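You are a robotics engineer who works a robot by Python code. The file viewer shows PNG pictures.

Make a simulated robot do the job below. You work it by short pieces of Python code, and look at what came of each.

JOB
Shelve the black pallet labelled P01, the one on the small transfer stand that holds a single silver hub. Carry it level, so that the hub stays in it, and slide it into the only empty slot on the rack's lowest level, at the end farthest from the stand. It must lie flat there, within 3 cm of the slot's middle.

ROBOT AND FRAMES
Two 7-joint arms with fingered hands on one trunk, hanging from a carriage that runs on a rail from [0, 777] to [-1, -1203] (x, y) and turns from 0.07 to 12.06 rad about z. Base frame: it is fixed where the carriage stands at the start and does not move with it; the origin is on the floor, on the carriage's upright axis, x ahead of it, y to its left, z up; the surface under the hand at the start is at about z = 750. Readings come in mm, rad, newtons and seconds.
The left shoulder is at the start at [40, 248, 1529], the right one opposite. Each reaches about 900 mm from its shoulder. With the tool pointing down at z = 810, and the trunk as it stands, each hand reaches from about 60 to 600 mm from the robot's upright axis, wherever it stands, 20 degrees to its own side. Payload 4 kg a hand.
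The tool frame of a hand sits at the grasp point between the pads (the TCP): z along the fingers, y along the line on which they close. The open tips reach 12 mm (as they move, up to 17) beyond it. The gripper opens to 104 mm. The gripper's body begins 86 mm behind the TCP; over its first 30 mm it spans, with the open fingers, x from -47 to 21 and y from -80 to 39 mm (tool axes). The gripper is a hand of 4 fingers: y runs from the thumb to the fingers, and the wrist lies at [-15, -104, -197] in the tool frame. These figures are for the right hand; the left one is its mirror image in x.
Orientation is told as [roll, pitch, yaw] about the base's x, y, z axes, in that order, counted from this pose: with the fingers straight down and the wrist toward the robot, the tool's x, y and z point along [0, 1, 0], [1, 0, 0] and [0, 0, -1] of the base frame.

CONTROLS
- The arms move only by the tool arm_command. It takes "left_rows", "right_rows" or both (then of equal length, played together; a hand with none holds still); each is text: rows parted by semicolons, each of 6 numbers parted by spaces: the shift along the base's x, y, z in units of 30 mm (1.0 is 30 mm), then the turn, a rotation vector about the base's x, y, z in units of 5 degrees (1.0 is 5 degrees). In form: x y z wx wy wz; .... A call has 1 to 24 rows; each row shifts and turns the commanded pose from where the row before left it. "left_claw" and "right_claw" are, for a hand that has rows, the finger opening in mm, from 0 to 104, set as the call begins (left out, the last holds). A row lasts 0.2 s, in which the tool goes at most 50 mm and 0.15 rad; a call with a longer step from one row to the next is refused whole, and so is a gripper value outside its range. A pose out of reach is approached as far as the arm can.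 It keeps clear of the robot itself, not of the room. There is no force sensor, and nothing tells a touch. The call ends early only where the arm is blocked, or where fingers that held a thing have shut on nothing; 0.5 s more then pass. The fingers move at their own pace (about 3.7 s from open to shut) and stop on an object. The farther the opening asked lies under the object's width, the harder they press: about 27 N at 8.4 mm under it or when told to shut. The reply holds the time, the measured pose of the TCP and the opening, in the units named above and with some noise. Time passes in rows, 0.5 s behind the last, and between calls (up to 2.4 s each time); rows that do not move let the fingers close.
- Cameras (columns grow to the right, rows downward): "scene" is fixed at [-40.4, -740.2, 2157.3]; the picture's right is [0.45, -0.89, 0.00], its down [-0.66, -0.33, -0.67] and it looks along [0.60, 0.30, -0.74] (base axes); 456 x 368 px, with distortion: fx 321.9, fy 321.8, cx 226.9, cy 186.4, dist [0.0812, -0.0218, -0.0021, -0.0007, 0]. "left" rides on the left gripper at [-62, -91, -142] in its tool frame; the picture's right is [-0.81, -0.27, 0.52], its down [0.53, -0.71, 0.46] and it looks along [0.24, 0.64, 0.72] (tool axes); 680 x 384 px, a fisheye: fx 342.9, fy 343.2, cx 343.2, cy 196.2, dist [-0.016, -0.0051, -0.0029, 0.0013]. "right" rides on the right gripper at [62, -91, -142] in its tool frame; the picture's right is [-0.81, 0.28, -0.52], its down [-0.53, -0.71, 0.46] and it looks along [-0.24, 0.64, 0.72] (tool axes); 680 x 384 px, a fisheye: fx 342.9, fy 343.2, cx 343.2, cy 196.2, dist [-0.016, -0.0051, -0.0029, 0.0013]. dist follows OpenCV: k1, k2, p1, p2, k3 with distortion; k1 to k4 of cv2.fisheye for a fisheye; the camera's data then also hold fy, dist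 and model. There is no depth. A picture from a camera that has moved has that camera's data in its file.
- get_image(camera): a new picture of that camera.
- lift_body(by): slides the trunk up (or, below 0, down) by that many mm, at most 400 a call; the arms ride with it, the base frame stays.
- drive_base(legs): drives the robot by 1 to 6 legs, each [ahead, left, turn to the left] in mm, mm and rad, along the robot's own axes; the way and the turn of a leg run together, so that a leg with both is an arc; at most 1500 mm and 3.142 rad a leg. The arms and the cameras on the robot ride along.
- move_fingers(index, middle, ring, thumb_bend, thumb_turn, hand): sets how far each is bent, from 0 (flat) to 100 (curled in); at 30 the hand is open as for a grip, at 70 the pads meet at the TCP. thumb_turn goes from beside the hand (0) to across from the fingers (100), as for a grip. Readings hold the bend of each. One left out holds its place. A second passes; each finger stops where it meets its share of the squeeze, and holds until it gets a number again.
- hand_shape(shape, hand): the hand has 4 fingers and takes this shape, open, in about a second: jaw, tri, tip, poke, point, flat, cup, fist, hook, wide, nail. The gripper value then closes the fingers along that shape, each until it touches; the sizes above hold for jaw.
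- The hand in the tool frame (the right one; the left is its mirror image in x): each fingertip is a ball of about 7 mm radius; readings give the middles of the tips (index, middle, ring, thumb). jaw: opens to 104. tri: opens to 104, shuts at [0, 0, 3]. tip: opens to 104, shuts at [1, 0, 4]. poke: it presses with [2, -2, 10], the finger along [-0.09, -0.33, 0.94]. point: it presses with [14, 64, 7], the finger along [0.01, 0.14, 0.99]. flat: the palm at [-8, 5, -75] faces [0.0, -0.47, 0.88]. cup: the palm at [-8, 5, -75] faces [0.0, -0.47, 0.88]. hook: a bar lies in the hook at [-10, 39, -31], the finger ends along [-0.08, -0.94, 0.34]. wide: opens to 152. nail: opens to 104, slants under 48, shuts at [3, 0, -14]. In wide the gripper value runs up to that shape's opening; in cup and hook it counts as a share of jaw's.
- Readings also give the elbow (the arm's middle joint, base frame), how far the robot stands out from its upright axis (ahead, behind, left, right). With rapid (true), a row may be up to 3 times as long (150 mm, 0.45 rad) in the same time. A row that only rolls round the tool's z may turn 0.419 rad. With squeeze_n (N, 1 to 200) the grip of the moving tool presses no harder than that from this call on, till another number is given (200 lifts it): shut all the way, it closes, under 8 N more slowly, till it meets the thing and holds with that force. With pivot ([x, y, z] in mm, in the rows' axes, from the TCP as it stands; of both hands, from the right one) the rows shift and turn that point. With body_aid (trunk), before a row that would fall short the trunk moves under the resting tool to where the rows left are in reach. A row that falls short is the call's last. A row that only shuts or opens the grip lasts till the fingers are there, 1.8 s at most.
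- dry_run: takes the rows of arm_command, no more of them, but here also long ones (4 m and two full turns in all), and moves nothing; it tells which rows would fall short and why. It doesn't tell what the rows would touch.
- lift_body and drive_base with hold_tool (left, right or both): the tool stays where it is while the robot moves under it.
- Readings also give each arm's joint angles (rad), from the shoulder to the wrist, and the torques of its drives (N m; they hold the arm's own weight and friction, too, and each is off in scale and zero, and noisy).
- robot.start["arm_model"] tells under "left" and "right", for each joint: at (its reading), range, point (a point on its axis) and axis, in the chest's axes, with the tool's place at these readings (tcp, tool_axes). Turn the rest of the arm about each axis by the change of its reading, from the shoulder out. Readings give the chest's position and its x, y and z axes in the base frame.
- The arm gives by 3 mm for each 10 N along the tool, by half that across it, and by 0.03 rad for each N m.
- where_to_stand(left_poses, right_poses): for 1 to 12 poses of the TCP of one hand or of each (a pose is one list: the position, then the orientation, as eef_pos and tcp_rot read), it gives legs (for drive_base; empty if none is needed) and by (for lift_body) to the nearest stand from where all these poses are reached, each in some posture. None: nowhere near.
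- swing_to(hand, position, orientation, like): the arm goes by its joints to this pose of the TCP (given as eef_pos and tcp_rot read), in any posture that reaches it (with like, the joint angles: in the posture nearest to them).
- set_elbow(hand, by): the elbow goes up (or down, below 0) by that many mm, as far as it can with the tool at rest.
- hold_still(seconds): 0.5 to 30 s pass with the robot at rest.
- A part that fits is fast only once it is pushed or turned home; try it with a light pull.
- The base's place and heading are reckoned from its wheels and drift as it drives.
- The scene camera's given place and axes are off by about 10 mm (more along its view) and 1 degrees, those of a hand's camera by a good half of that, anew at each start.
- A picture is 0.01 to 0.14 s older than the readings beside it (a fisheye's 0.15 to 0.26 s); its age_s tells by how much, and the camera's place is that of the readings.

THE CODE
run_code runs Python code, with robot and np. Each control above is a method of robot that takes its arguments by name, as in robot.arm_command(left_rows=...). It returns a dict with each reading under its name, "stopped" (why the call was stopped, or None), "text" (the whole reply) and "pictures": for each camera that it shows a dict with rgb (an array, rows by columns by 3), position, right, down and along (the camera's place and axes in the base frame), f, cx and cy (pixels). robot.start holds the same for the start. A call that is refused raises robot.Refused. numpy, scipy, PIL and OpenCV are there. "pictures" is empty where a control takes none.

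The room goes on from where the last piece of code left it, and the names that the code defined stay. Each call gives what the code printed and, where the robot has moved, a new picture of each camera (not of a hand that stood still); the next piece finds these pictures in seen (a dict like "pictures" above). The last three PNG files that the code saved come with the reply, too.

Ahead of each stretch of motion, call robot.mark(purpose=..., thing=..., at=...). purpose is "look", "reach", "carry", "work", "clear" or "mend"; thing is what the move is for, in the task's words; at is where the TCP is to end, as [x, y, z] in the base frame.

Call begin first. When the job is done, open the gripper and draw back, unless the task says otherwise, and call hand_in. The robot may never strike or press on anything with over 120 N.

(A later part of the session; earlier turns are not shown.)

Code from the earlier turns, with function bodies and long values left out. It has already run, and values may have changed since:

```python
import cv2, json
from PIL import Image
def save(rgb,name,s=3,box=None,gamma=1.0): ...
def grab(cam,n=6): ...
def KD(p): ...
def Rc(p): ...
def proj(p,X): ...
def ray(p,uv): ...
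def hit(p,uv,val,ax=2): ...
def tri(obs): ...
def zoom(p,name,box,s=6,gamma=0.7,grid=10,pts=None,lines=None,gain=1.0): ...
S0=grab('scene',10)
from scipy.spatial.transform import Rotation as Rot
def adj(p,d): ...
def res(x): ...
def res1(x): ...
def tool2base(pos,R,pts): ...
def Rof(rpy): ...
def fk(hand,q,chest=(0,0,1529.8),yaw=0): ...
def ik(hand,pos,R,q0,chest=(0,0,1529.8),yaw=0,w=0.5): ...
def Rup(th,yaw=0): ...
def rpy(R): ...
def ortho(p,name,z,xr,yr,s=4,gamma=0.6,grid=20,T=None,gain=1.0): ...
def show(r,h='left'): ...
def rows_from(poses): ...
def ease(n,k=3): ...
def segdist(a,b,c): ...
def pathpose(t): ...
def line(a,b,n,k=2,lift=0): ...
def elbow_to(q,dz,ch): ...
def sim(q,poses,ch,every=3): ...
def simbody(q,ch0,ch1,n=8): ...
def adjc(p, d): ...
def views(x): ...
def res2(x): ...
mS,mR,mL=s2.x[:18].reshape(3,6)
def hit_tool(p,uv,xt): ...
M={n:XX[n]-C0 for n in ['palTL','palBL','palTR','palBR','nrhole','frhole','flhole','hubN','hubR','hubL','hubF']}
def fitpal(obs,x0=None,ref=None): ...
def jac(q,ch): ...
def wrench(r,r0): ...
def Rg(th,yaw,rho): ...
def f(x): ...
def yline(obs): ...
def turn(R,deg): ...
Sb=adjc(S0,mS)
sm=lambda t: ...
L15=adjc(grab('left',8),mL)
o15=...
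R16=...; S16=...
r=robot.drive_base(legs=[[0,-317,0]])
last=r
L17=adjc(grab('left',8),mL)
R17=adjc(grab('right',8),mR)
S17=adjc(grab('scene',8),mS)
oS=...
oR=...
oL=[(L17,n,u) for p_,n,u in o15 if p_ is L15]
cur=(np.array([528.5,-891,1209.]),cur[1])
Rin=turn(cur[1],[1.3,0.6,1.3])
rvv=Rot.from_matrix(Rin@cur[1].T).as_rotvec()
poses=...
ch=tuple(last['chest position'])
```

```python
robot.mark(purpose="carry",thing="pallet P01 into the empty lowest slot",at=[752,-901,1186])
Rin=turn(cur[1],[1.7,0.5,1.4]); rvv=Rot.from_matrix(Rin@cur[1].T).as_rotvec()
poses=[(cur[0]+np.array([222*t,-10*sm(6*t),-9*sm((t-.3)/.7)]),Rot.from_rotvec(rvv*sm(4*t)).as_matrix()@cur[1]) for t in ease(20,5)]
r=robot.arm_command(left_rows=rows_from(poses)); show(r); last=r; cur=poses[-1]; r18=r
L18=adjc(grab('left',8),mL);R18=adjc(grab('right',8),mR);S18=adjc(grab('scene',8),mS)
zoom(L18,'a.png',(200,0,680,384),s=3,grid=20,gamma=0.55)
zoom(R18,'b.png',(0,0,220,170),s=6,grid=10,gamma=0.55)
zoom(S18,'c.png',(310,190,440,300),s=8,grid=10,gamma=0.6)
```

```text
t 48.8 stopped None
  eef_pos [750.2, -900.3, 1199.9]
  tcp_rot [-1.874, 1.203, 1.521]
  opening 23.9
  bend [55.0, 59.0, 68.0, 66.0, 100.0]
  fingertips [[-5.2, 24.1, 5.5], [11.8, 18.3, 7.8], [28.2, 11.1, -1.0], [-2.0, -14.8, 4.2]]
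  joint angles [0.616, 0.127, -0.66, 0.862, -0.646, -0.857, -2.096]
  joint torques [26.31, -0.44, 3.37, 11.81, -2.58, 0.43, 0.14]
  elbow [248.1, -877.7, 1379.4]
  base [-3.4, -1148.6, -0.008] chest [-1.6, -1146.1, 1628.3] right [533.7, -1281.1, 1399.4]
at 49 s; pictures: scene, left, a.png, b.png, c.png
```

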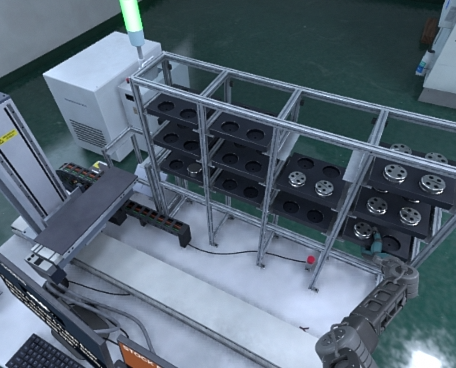

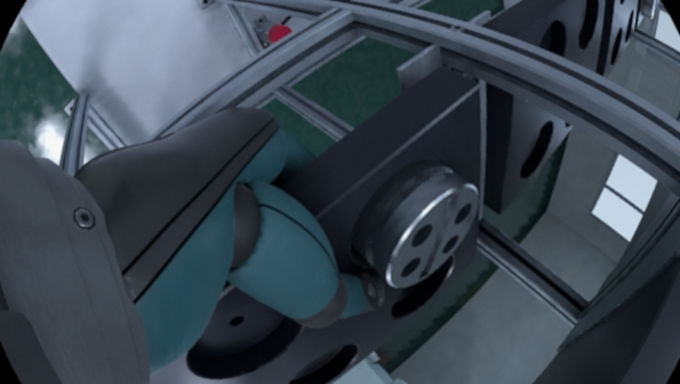

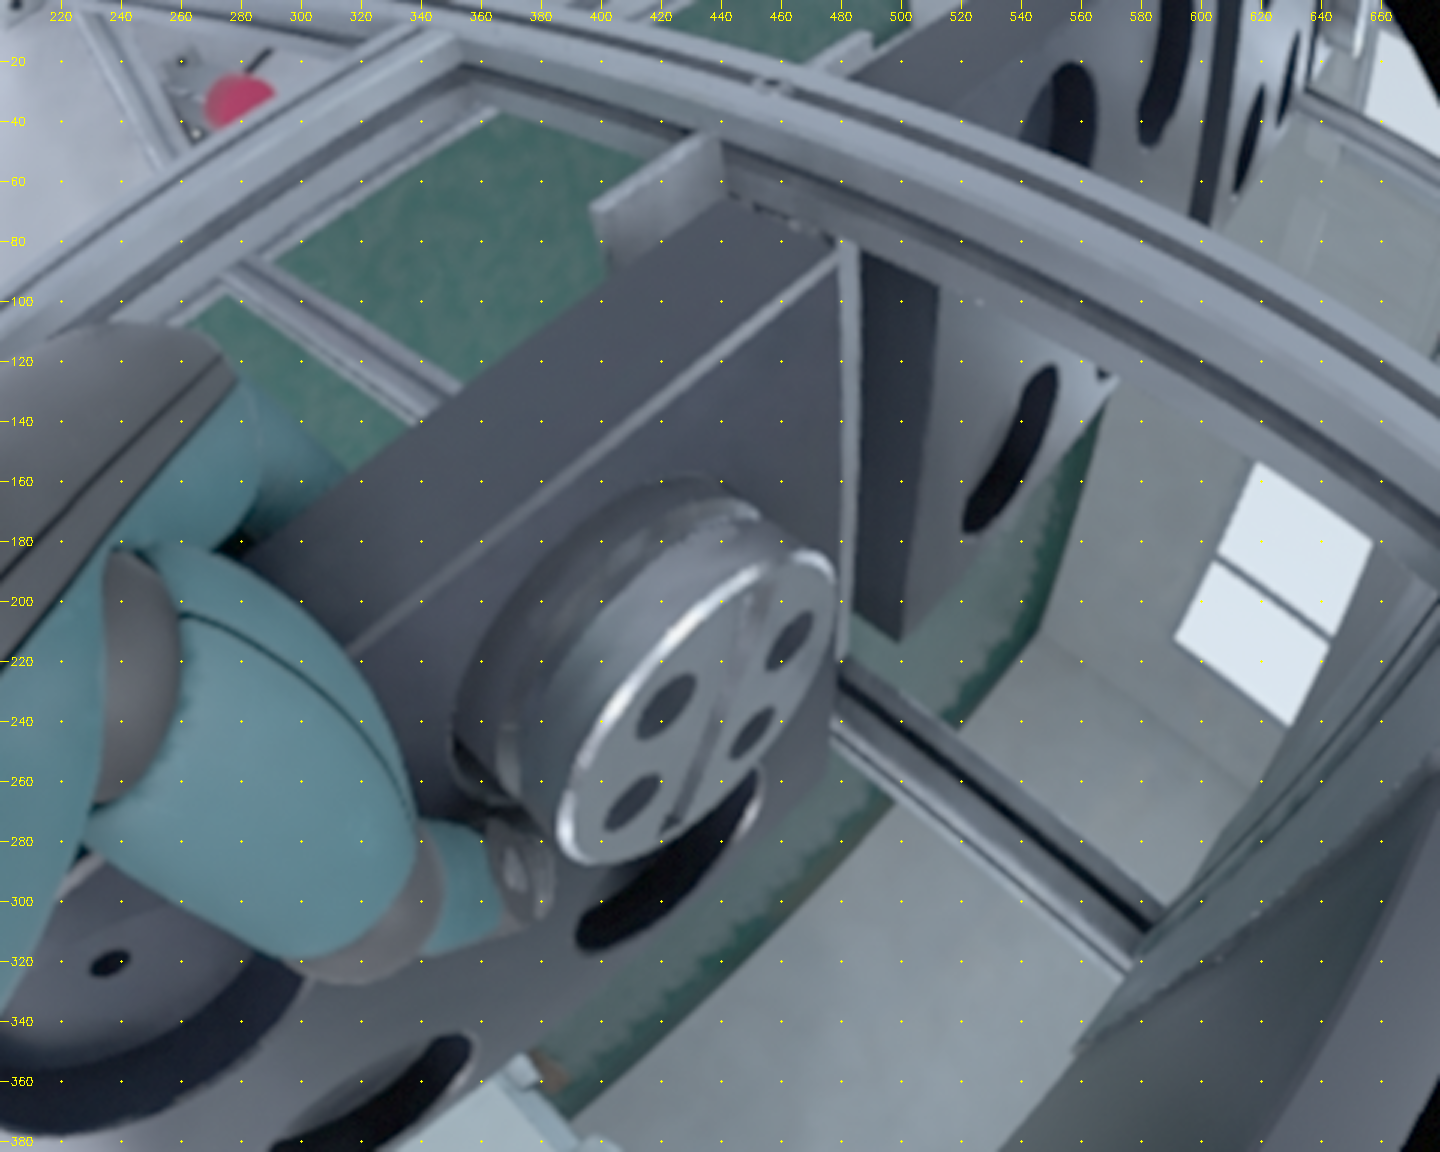

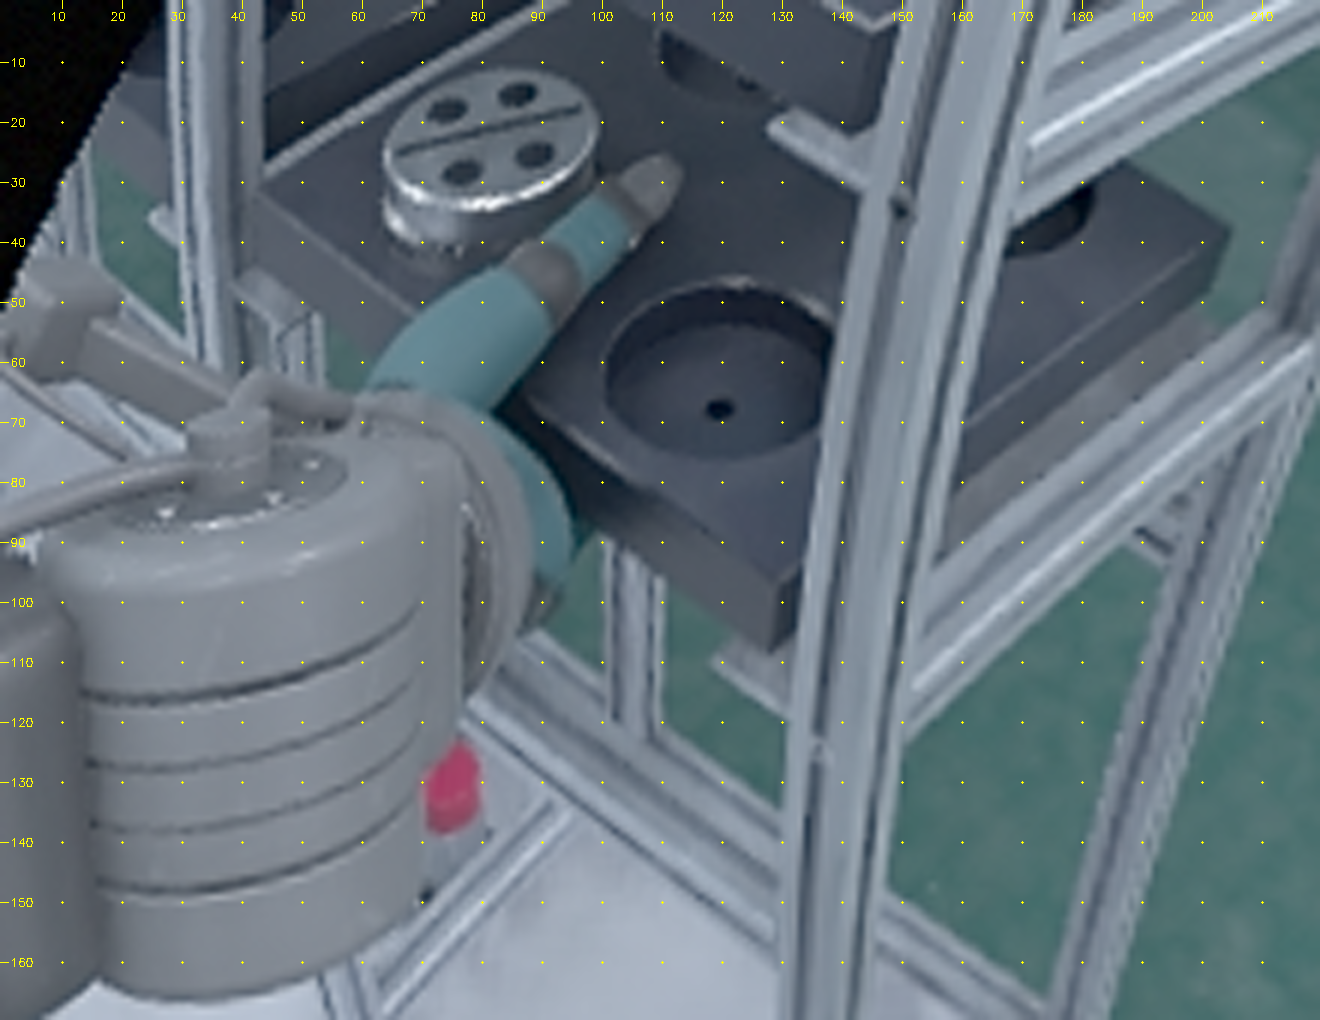

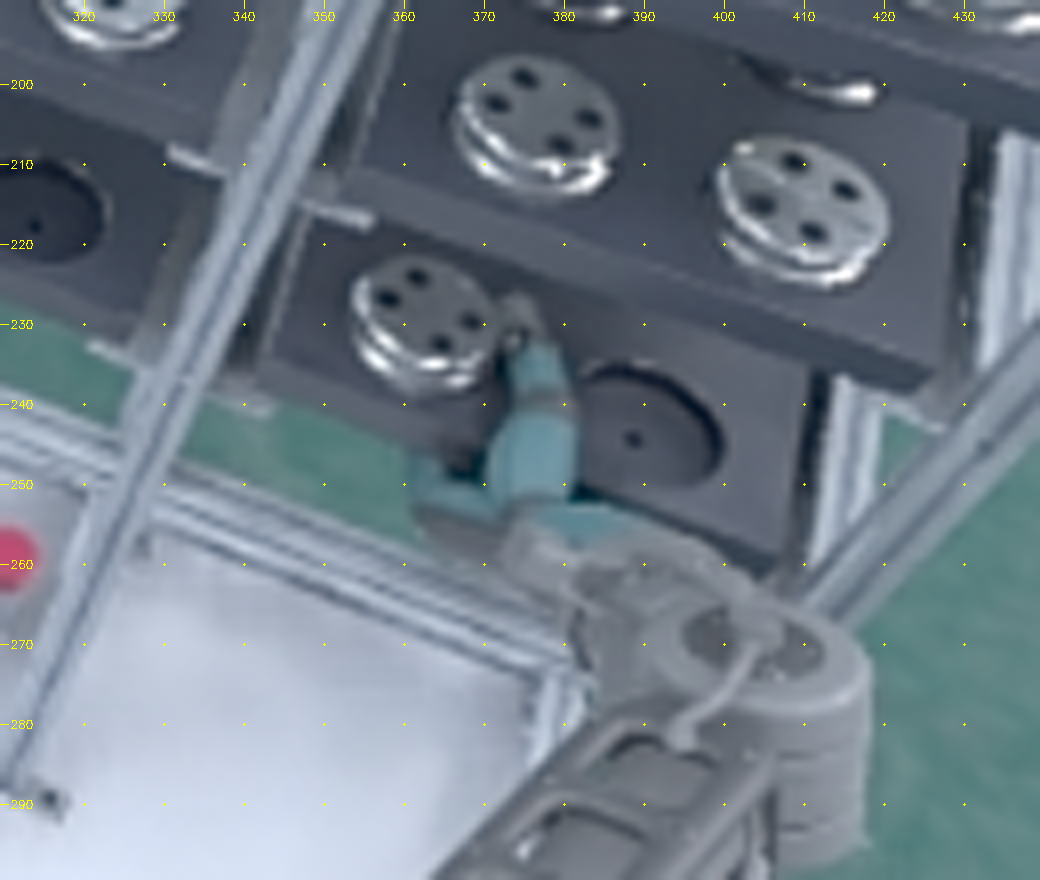

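```python
oS=[(S18,n,u) for n,u in dict(nrhole=(388.6,244.4),hubN=(364.6,232.6),hubR=(368.4,229.8),hubL=(357.8,226.8),hubF=(361.6,224.1)).items()]
oR=[(R18,n,u) for n,u in dict(nrhole=(119.7,67.8),farTR=(205,38),farBR=(200.5,48.5),palTR=(129.5,96),palBR=(128.3,108.5),palTL=(42.5,31.5),hubN=(76.5,28.5),hubR=(88.8,25.6),hubL=(74.3,18),hubF=(86,15.3)).items()]
oL=[(L18,n,u) for p_,n,u in o15 if p_ is L15]
for n_,ob in (('R',oR),('L',oL),('SR',oS+oR),('all',oS+oR+oL)):
    print(n_); P18=fitpal(ob,[775,-914,1185])
print('railL',tri([(Sb,(343.7,241.8)),(R16,(195.3,164.3)),(R17,(47,55.5)),(L18,(396,68))]))
print('rail in L',hit(L18,(396,68),685,0),hit(L18,(402,71.5),685,0),'bar',hit(L18,(351,12),684,0),hit(L18,(280,55),684,0),hit(L18,(300,75),704,0))
```

```text
R
centre [ 770.1 -917.6 1185.1] rot deg [0.8 0.7 0.9] res 0.8
 bottom corners NL NR FL FR [[681.0, -817.0, 1188.0], [684.0, -1021.0, 1185.0], [857.0, -814.0, 1185.0], [860.0, -1018.0, 1183.0]]
L
centre [ 775.6 -913.8 1185.8] rot deg [-0.2  0.1 -0.6] res 1.0
 bottom corners NL NR FL FR [[689.0, -811.0, 1186.0], [686.0, -1015.0, 1186.0], [865.0, -813.0, 1185.0], [862.0, -1017.0, 1186.0]]
SR
centre [ 775.5 -912.3 1180.2] rot deg [ 1.4 -0.2  0.8] res 2.8
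 bottom corners NL NR FL FR [[686.0, -812.0, 1182.0], [689.0, -1016.0, 1177.0], [862.0, -809.0, 1183.0], [865.0, -1013.0, 1178.0]]
all
centre [ 774.3 -912.6 1183.4] rot deg [ 2.2 -0.4  0.8] res 4.1
 bottom corners NL NR FL FR [[685.0, -812.0, 1187.0], [688.0, -1016.0, 1179.0], [861.0, -810.0, 1188.0], [864.0, -1013.0, 1180.0]]
railL (array([ 684.8, -826.9, 1170.5]), [array([-0.1, -0.2]), array([0.2, 0.9]), array([ 0.4, -1.2]), array([-2.3, -2.5])])
rail in L [ 685.    -827.632 1172.881] [ 685.    -828.176 1177.49 ] bar [ 684.    -795.279 1097.715] [ 684.    -852.546 1097.325] [ 704.    -846.681 1098.015]
at 49 s; pictures: none, as the robot has not moved
```

```python
poses=line(cur,(cur[0]+[2,-0.5,-12],cur[1]),6)
r=robot.arm_command(left_rows=rows_from(poses)); show(r); last=r; cur=poses[-1]; r19=r
print(np.array(r19['left_joint torques'])-r18['left_joint torques'])
L19=adjc(grab('left',8),mL);R19=adjc(grab('right',8),mR)
zoom(L19,'a.png',(340,0,540,160),s=6,grid=20,gamma=0.55)
zoom(R19,'b.png',(0,0,220,170),s=6,grid=10,gamma=0.55)
```

```text
t 50.9 stopped None
  eef_pos [751.7, -901.5, 1187.9]
  tcp_rot [-1.877, 1.205, 1.519]
  opening 24.0
  bend [55.0, 59.0, 69.0, 66.0, 100.0]
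  fingertips [[-5.2, 24.1, 5.5], [11.7, 17.6, 7.8], [28.2, 9.5, -0.6], [-2.0, -14.8, 4.2]]
  joint angles [0.639, 0.105, -0.672, 0.784, -0.677, -0.822, -2.044]
  joint torques [24.36, -0.89, 2.61, 10.14, -2.34, 0.15, 0.21]
  elbow [252.6, -885.7, 1383.5]
  base [-3.4, -1148.6, -0.008] chest [-1.5, -1146.1, 1628.3] right [533.9, -1281.1, 1399.5]
[-1.95 -0.45 -0.76 -1.67  0.24 -0.28  0.07]
at 51 s; pictures: scene, left, a.png, b.png
```

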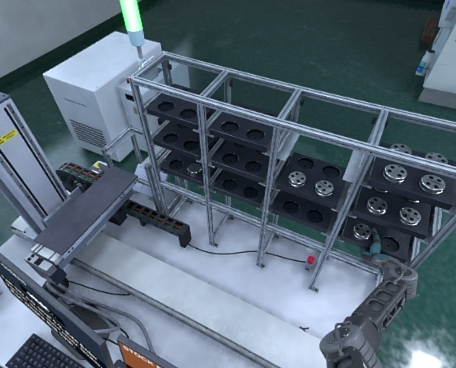

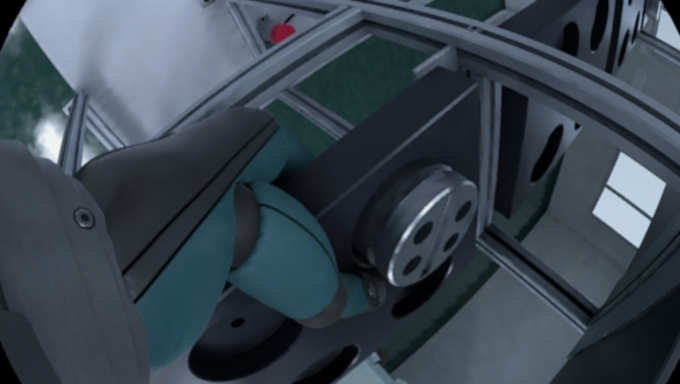

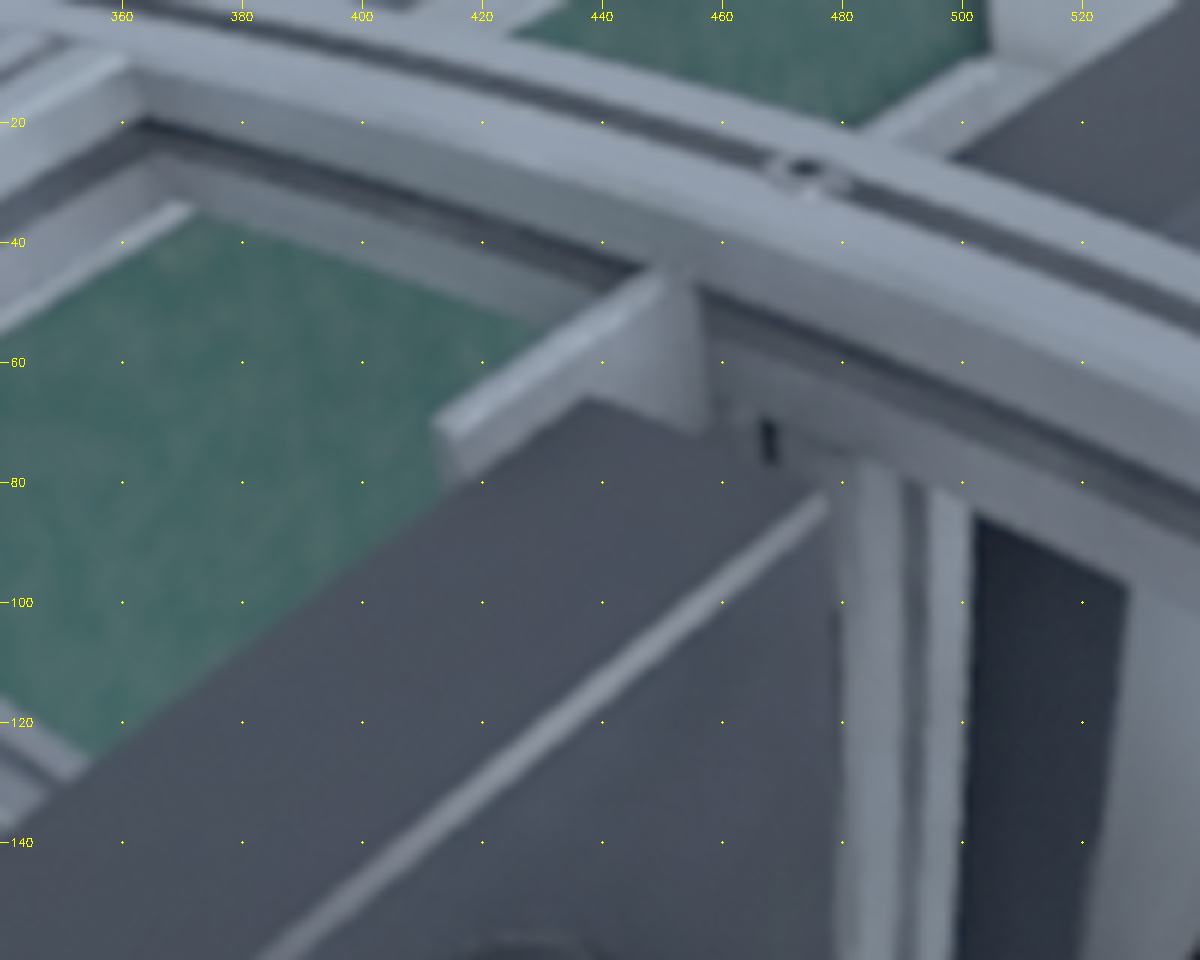

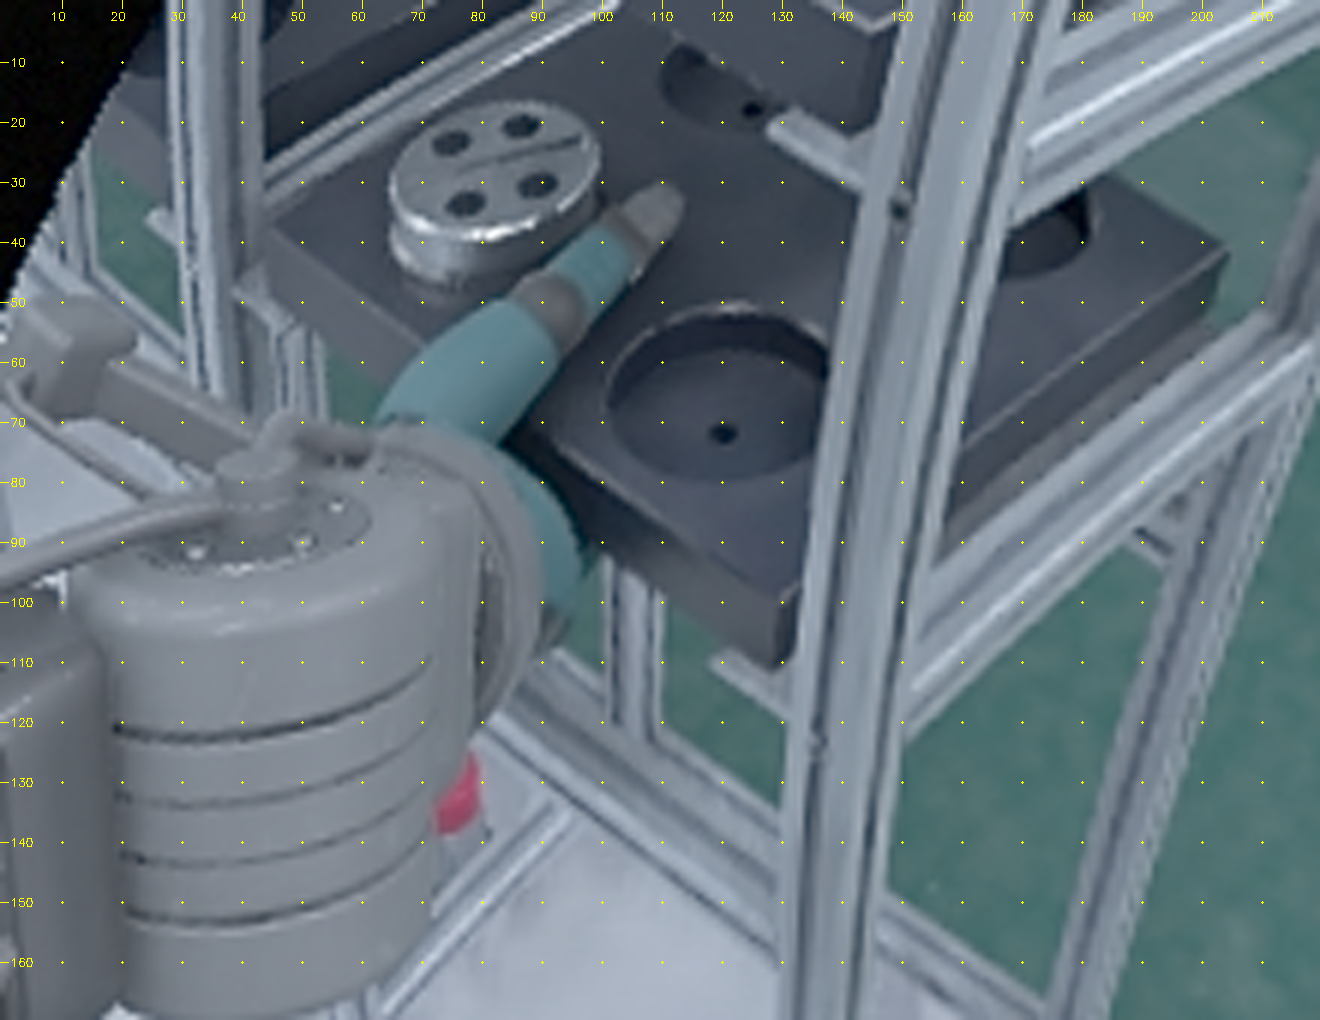

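```python
a=(cur[0]+[0,0,-2.5],cur[1]); b=(a[0]+[-180,-28,0],cur[1])
robot.mark(purpose="clear",thing="pallet P01, lying in its slot",at=b[0].tolist())
poses=[cur]+[a]*6+line(a,b,14,4)[1:]
r=robot.arm_command(left_rows=rows_from(poses),left_claw=48); show(r); last=r; cur=poses[-1]; r20=r
L20=adjc(grab('left',8),mL);R20=adjc(grab('right',8),mR);S20=adjc(grab('scene',10),mS)
zoom(L20,'a.png',(200,0,680,384),s=3,grid=20,gamma=0.55)
zoom(R20,'b.png',(0,0,220,170),s=6,grid=10,gamma=0.55)
zoom(S20,'c.png',(310,190,440,300),s=8,grid=10,gamma=0.6)
```

```text
t 55.7 stopped None
  eef_pos [571.0, -928.3, 1186.0]
  tcp_rot [-1.877, 1.205, 1.519]
  opening 47.9
  bend [51.0, 51.0, 51.0, 51.0, 100.0]
  fingertips [[-5.4, 30.8, 4.6], [10.8, 31.3, 4.4], [26.7, 32.5, -0.1], [-0.4, -31.7, 2.4]]
  joint angles [0.141, 0.328, -0.719, 1.574, -0.733, -1.159, -2.079]
  joint torques [10.24, -0.48, 2.71, 6.67, -0.77, 0.01, 0.04]
  elbow [109.8, -813.7, 1322.9]
  base [-3.4, -1148.6, -0.008] chest [-1.0, -1145.9, 1628.3] right [535.0, -1280.1, 1401.2]
at 56 s; pictures: scene, left, a.png, b.png, c.png
```

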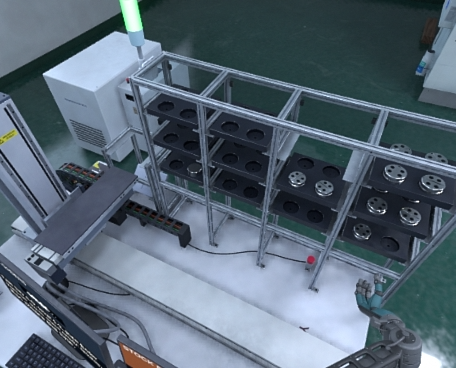

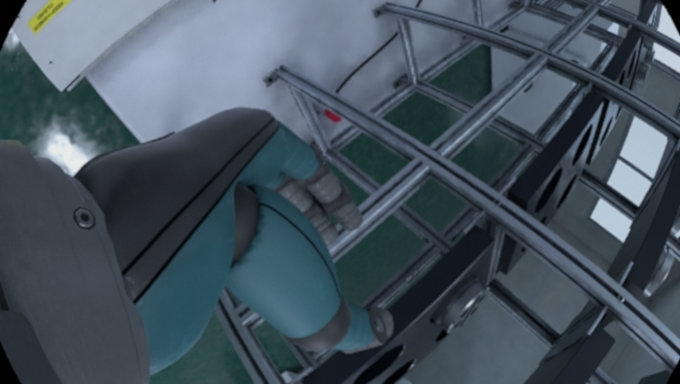

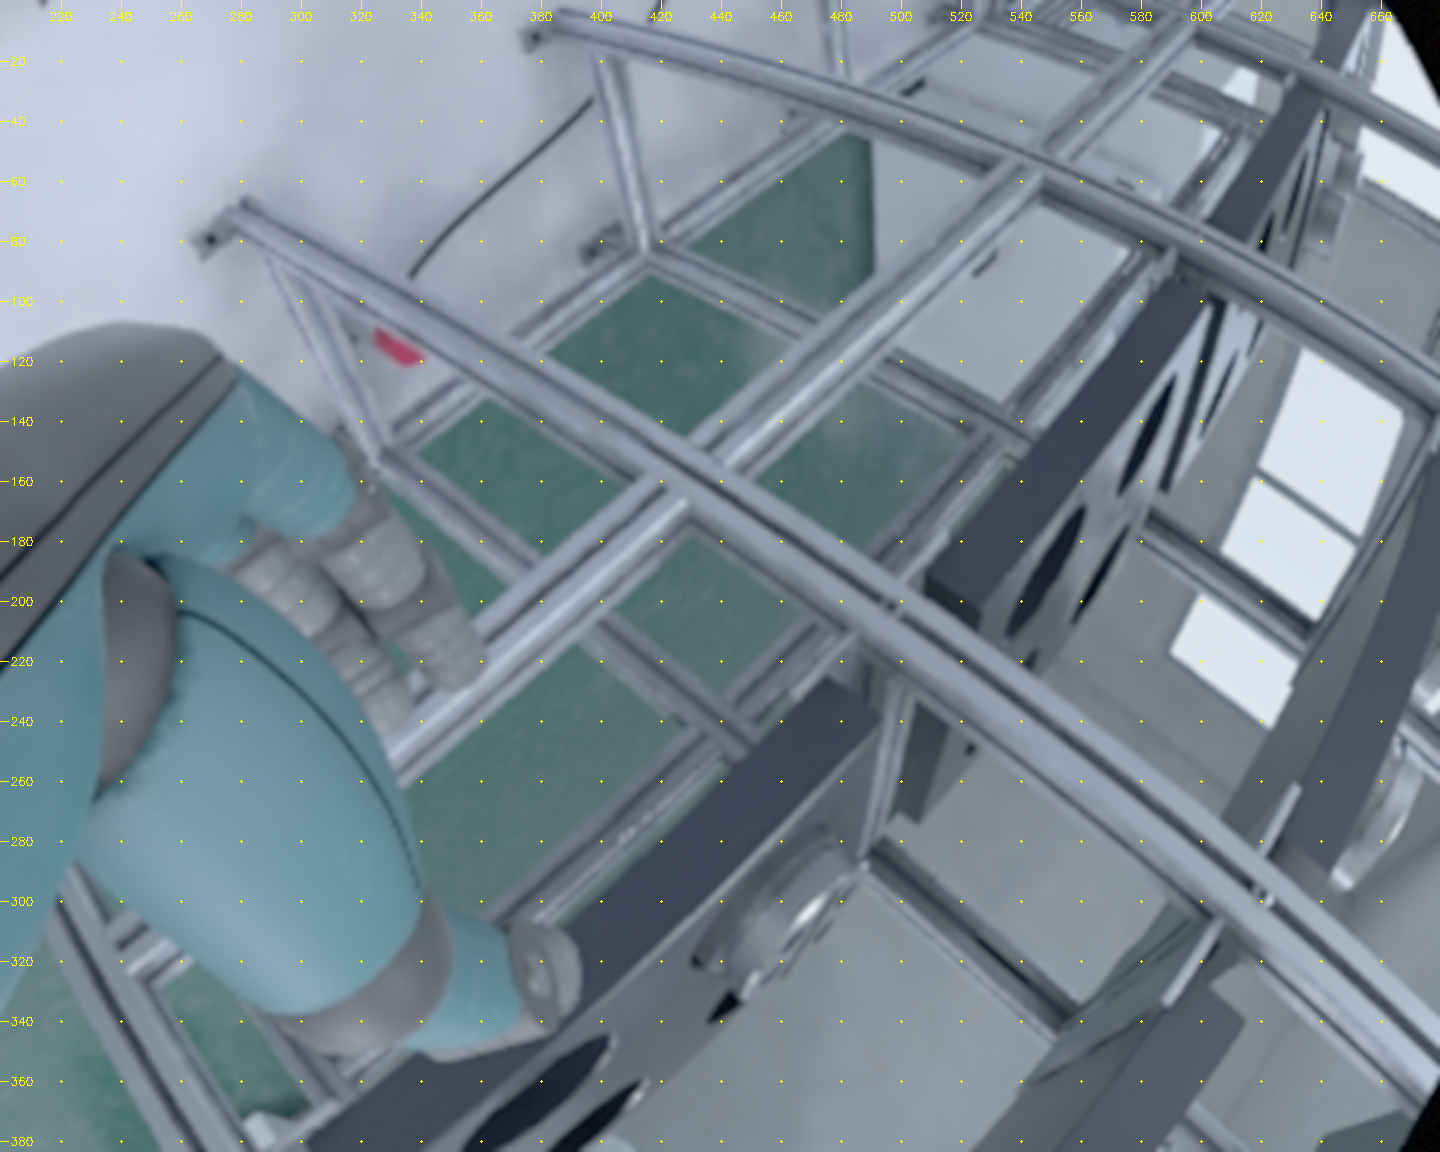

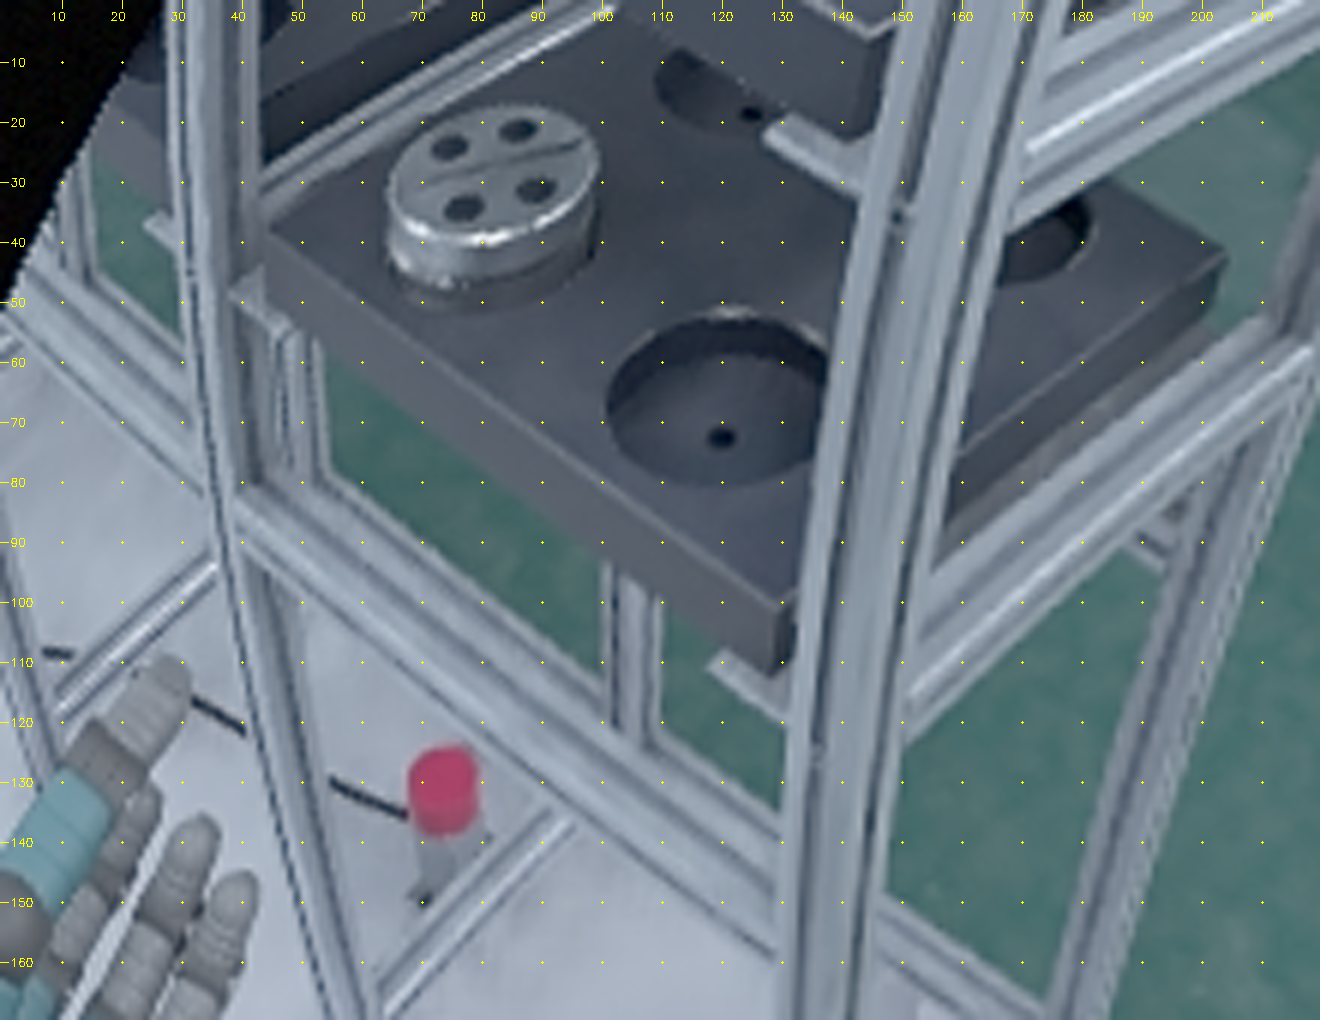

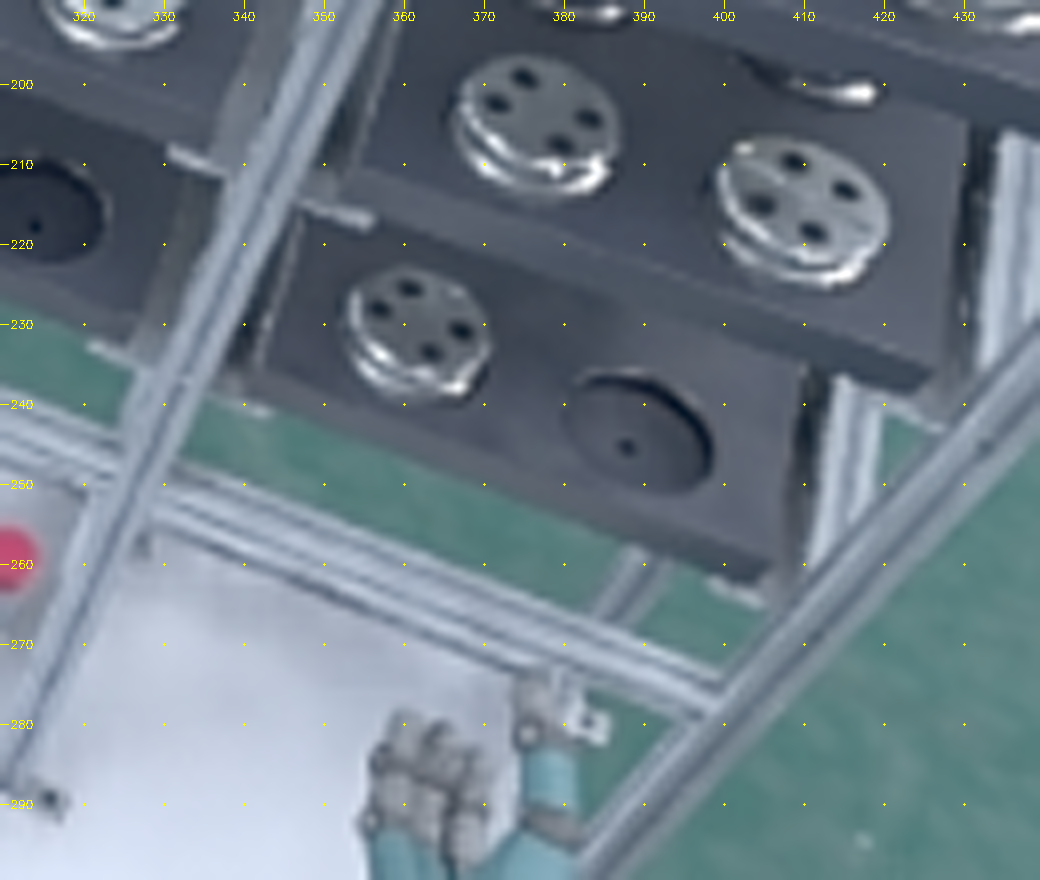

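```python
oS=[(S20,n,u) for n,u in dict(nrhole=(387.9,245.4),hubN=(363.4,233.6),hubR=(367.1,230.9),hubL=(356.8,228.1),hubF=(360.6,225.6),palBR=(403.5,262.5)).items()]
oR=[(R20,n,u) for n,u in dict(nrhole=(120,72.7),flhole=(124.8,18.6),farTR=(204.5,42),palTR=(129.5,101),palBR=(128.3,112.5),palTL=(43.5,38),hubN=(76.8,34.3),hubR=(89,31.2),hubL=(74.6,24.2),hubF=(86,21.3)).items()]
fitpal(oR,[776,-914,1175]); fitpal(oS+oR,[776,-914,1175])
print('hole',hit(S20,(387.9,245.4),1184),'neighbour',hit(S20,(314,217.8),1184))
ortho(Sb,'a.png',762,(-140,240),(-330,460),s=1.7,grid=40)
ortho(S20,'b.png',762,(-140,240),(-330,460),s=1.7,grid=40)
d=np.abs(S20['rgb']-S0['rgb']).mean(2); Image.fromarray(cv2.resize(np.clip(d*5,0,255).astype(np.uint8),None,fx=2,fy=2)).save('c.png')
for z in (1085,1170): print(z,hit(Sb,(112,336),z).round(),hit(S20,(99.5,345),z).round())
```

```text
centre [ 773.2 -919.2 1176.4] rot deg [-0.7  0.3  0.4] res 1.0
 bottom corners NL NR FL FR [[685.0, -818.0, 1176.0], [686.0, -1022.0, 1178.0], [861.0, -817.0, 1175.0], [862.0, -1021.0, 1177.0]]
centre [ 778.8 -913.  1170.1] rot deg [-0.2 -0.2  0.6] res 3.3
 bottom corners NL NR FL FR [[690.0, -812.0, 1169.0], [692.0, -1016.0, 1170.0], [866.0, -810.0, 1170.0], [868.0, -1014.0, 1171.0]]
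hole [ 726.786 -959.864 1184.   ] neighbour [ 727.68  -706.983 1184.   ]
1085 [  91. -274. 1085.] [  55. -258. 1085.]
1170 [  80. -312. 1170.] [  47. -297. 1170.]
at 56 s; pictures: a.png, b.png, c.png
```

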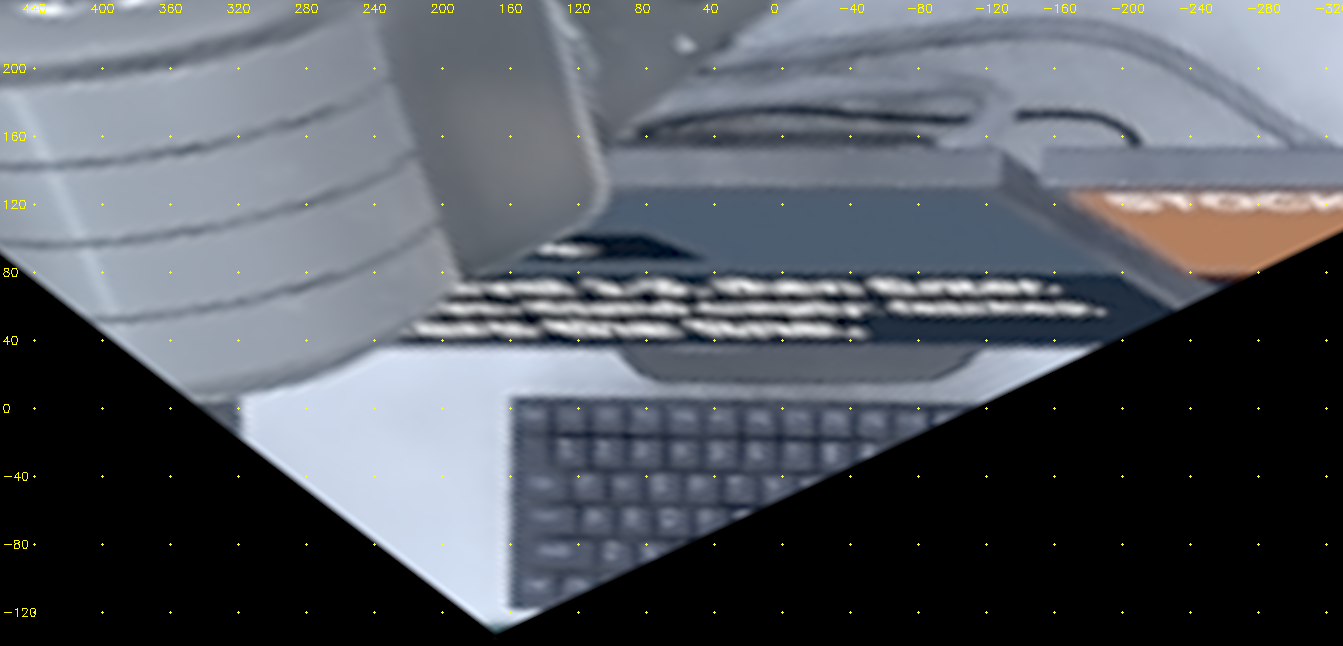

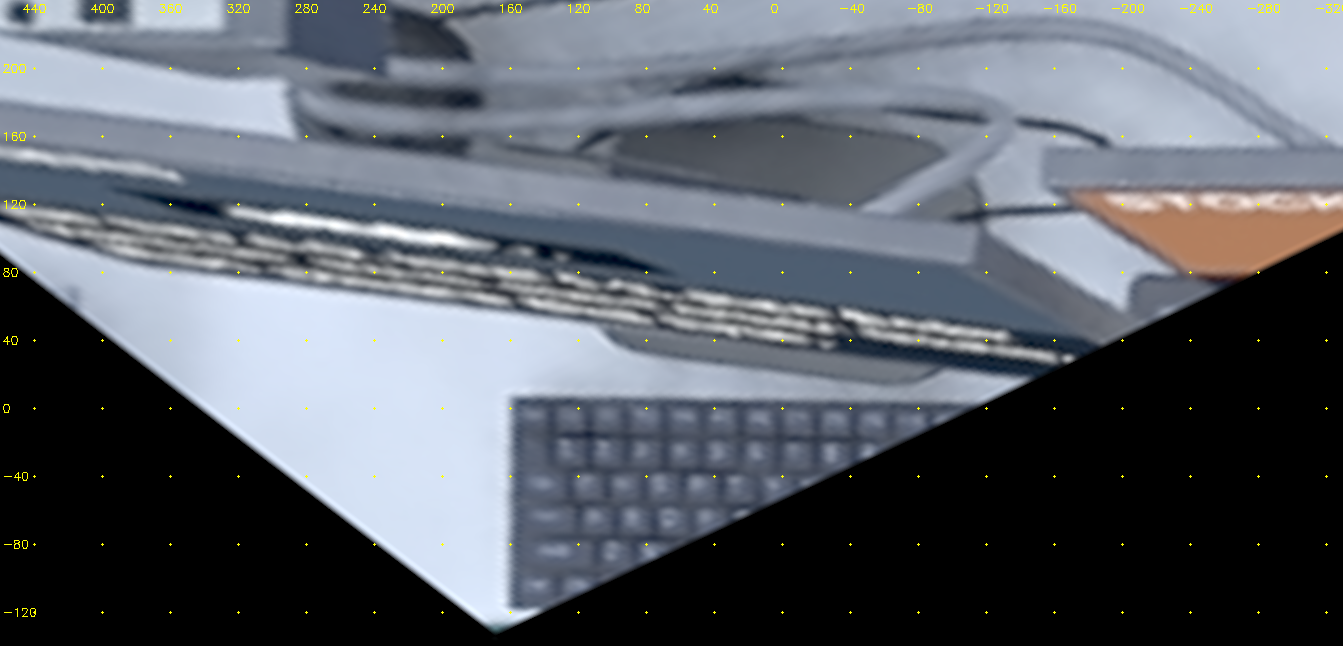

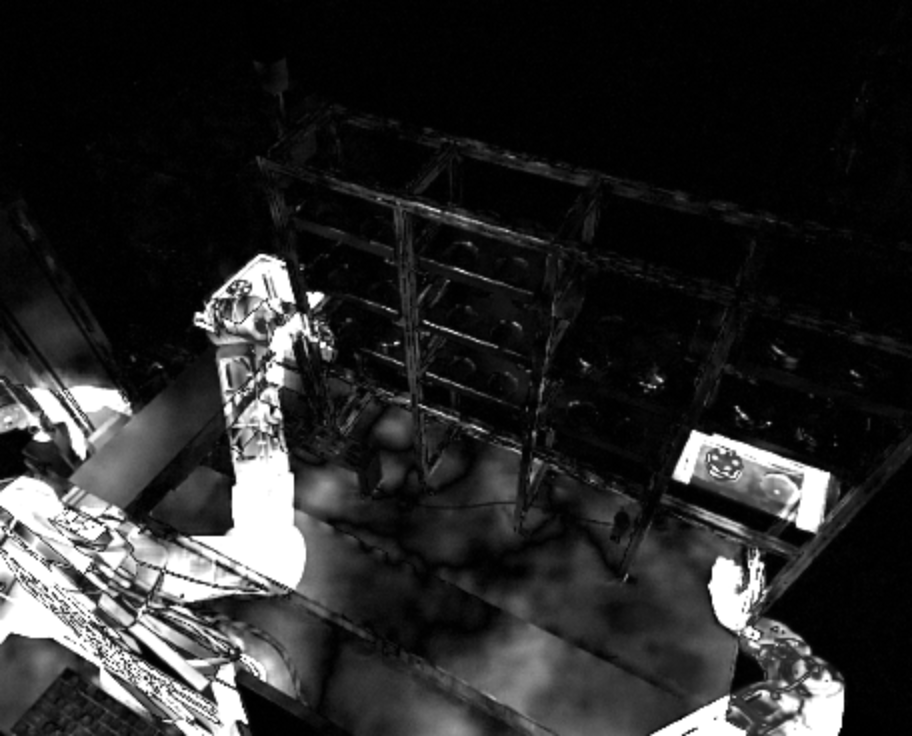

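Request:
hand_in()

```text
Handed in.
```

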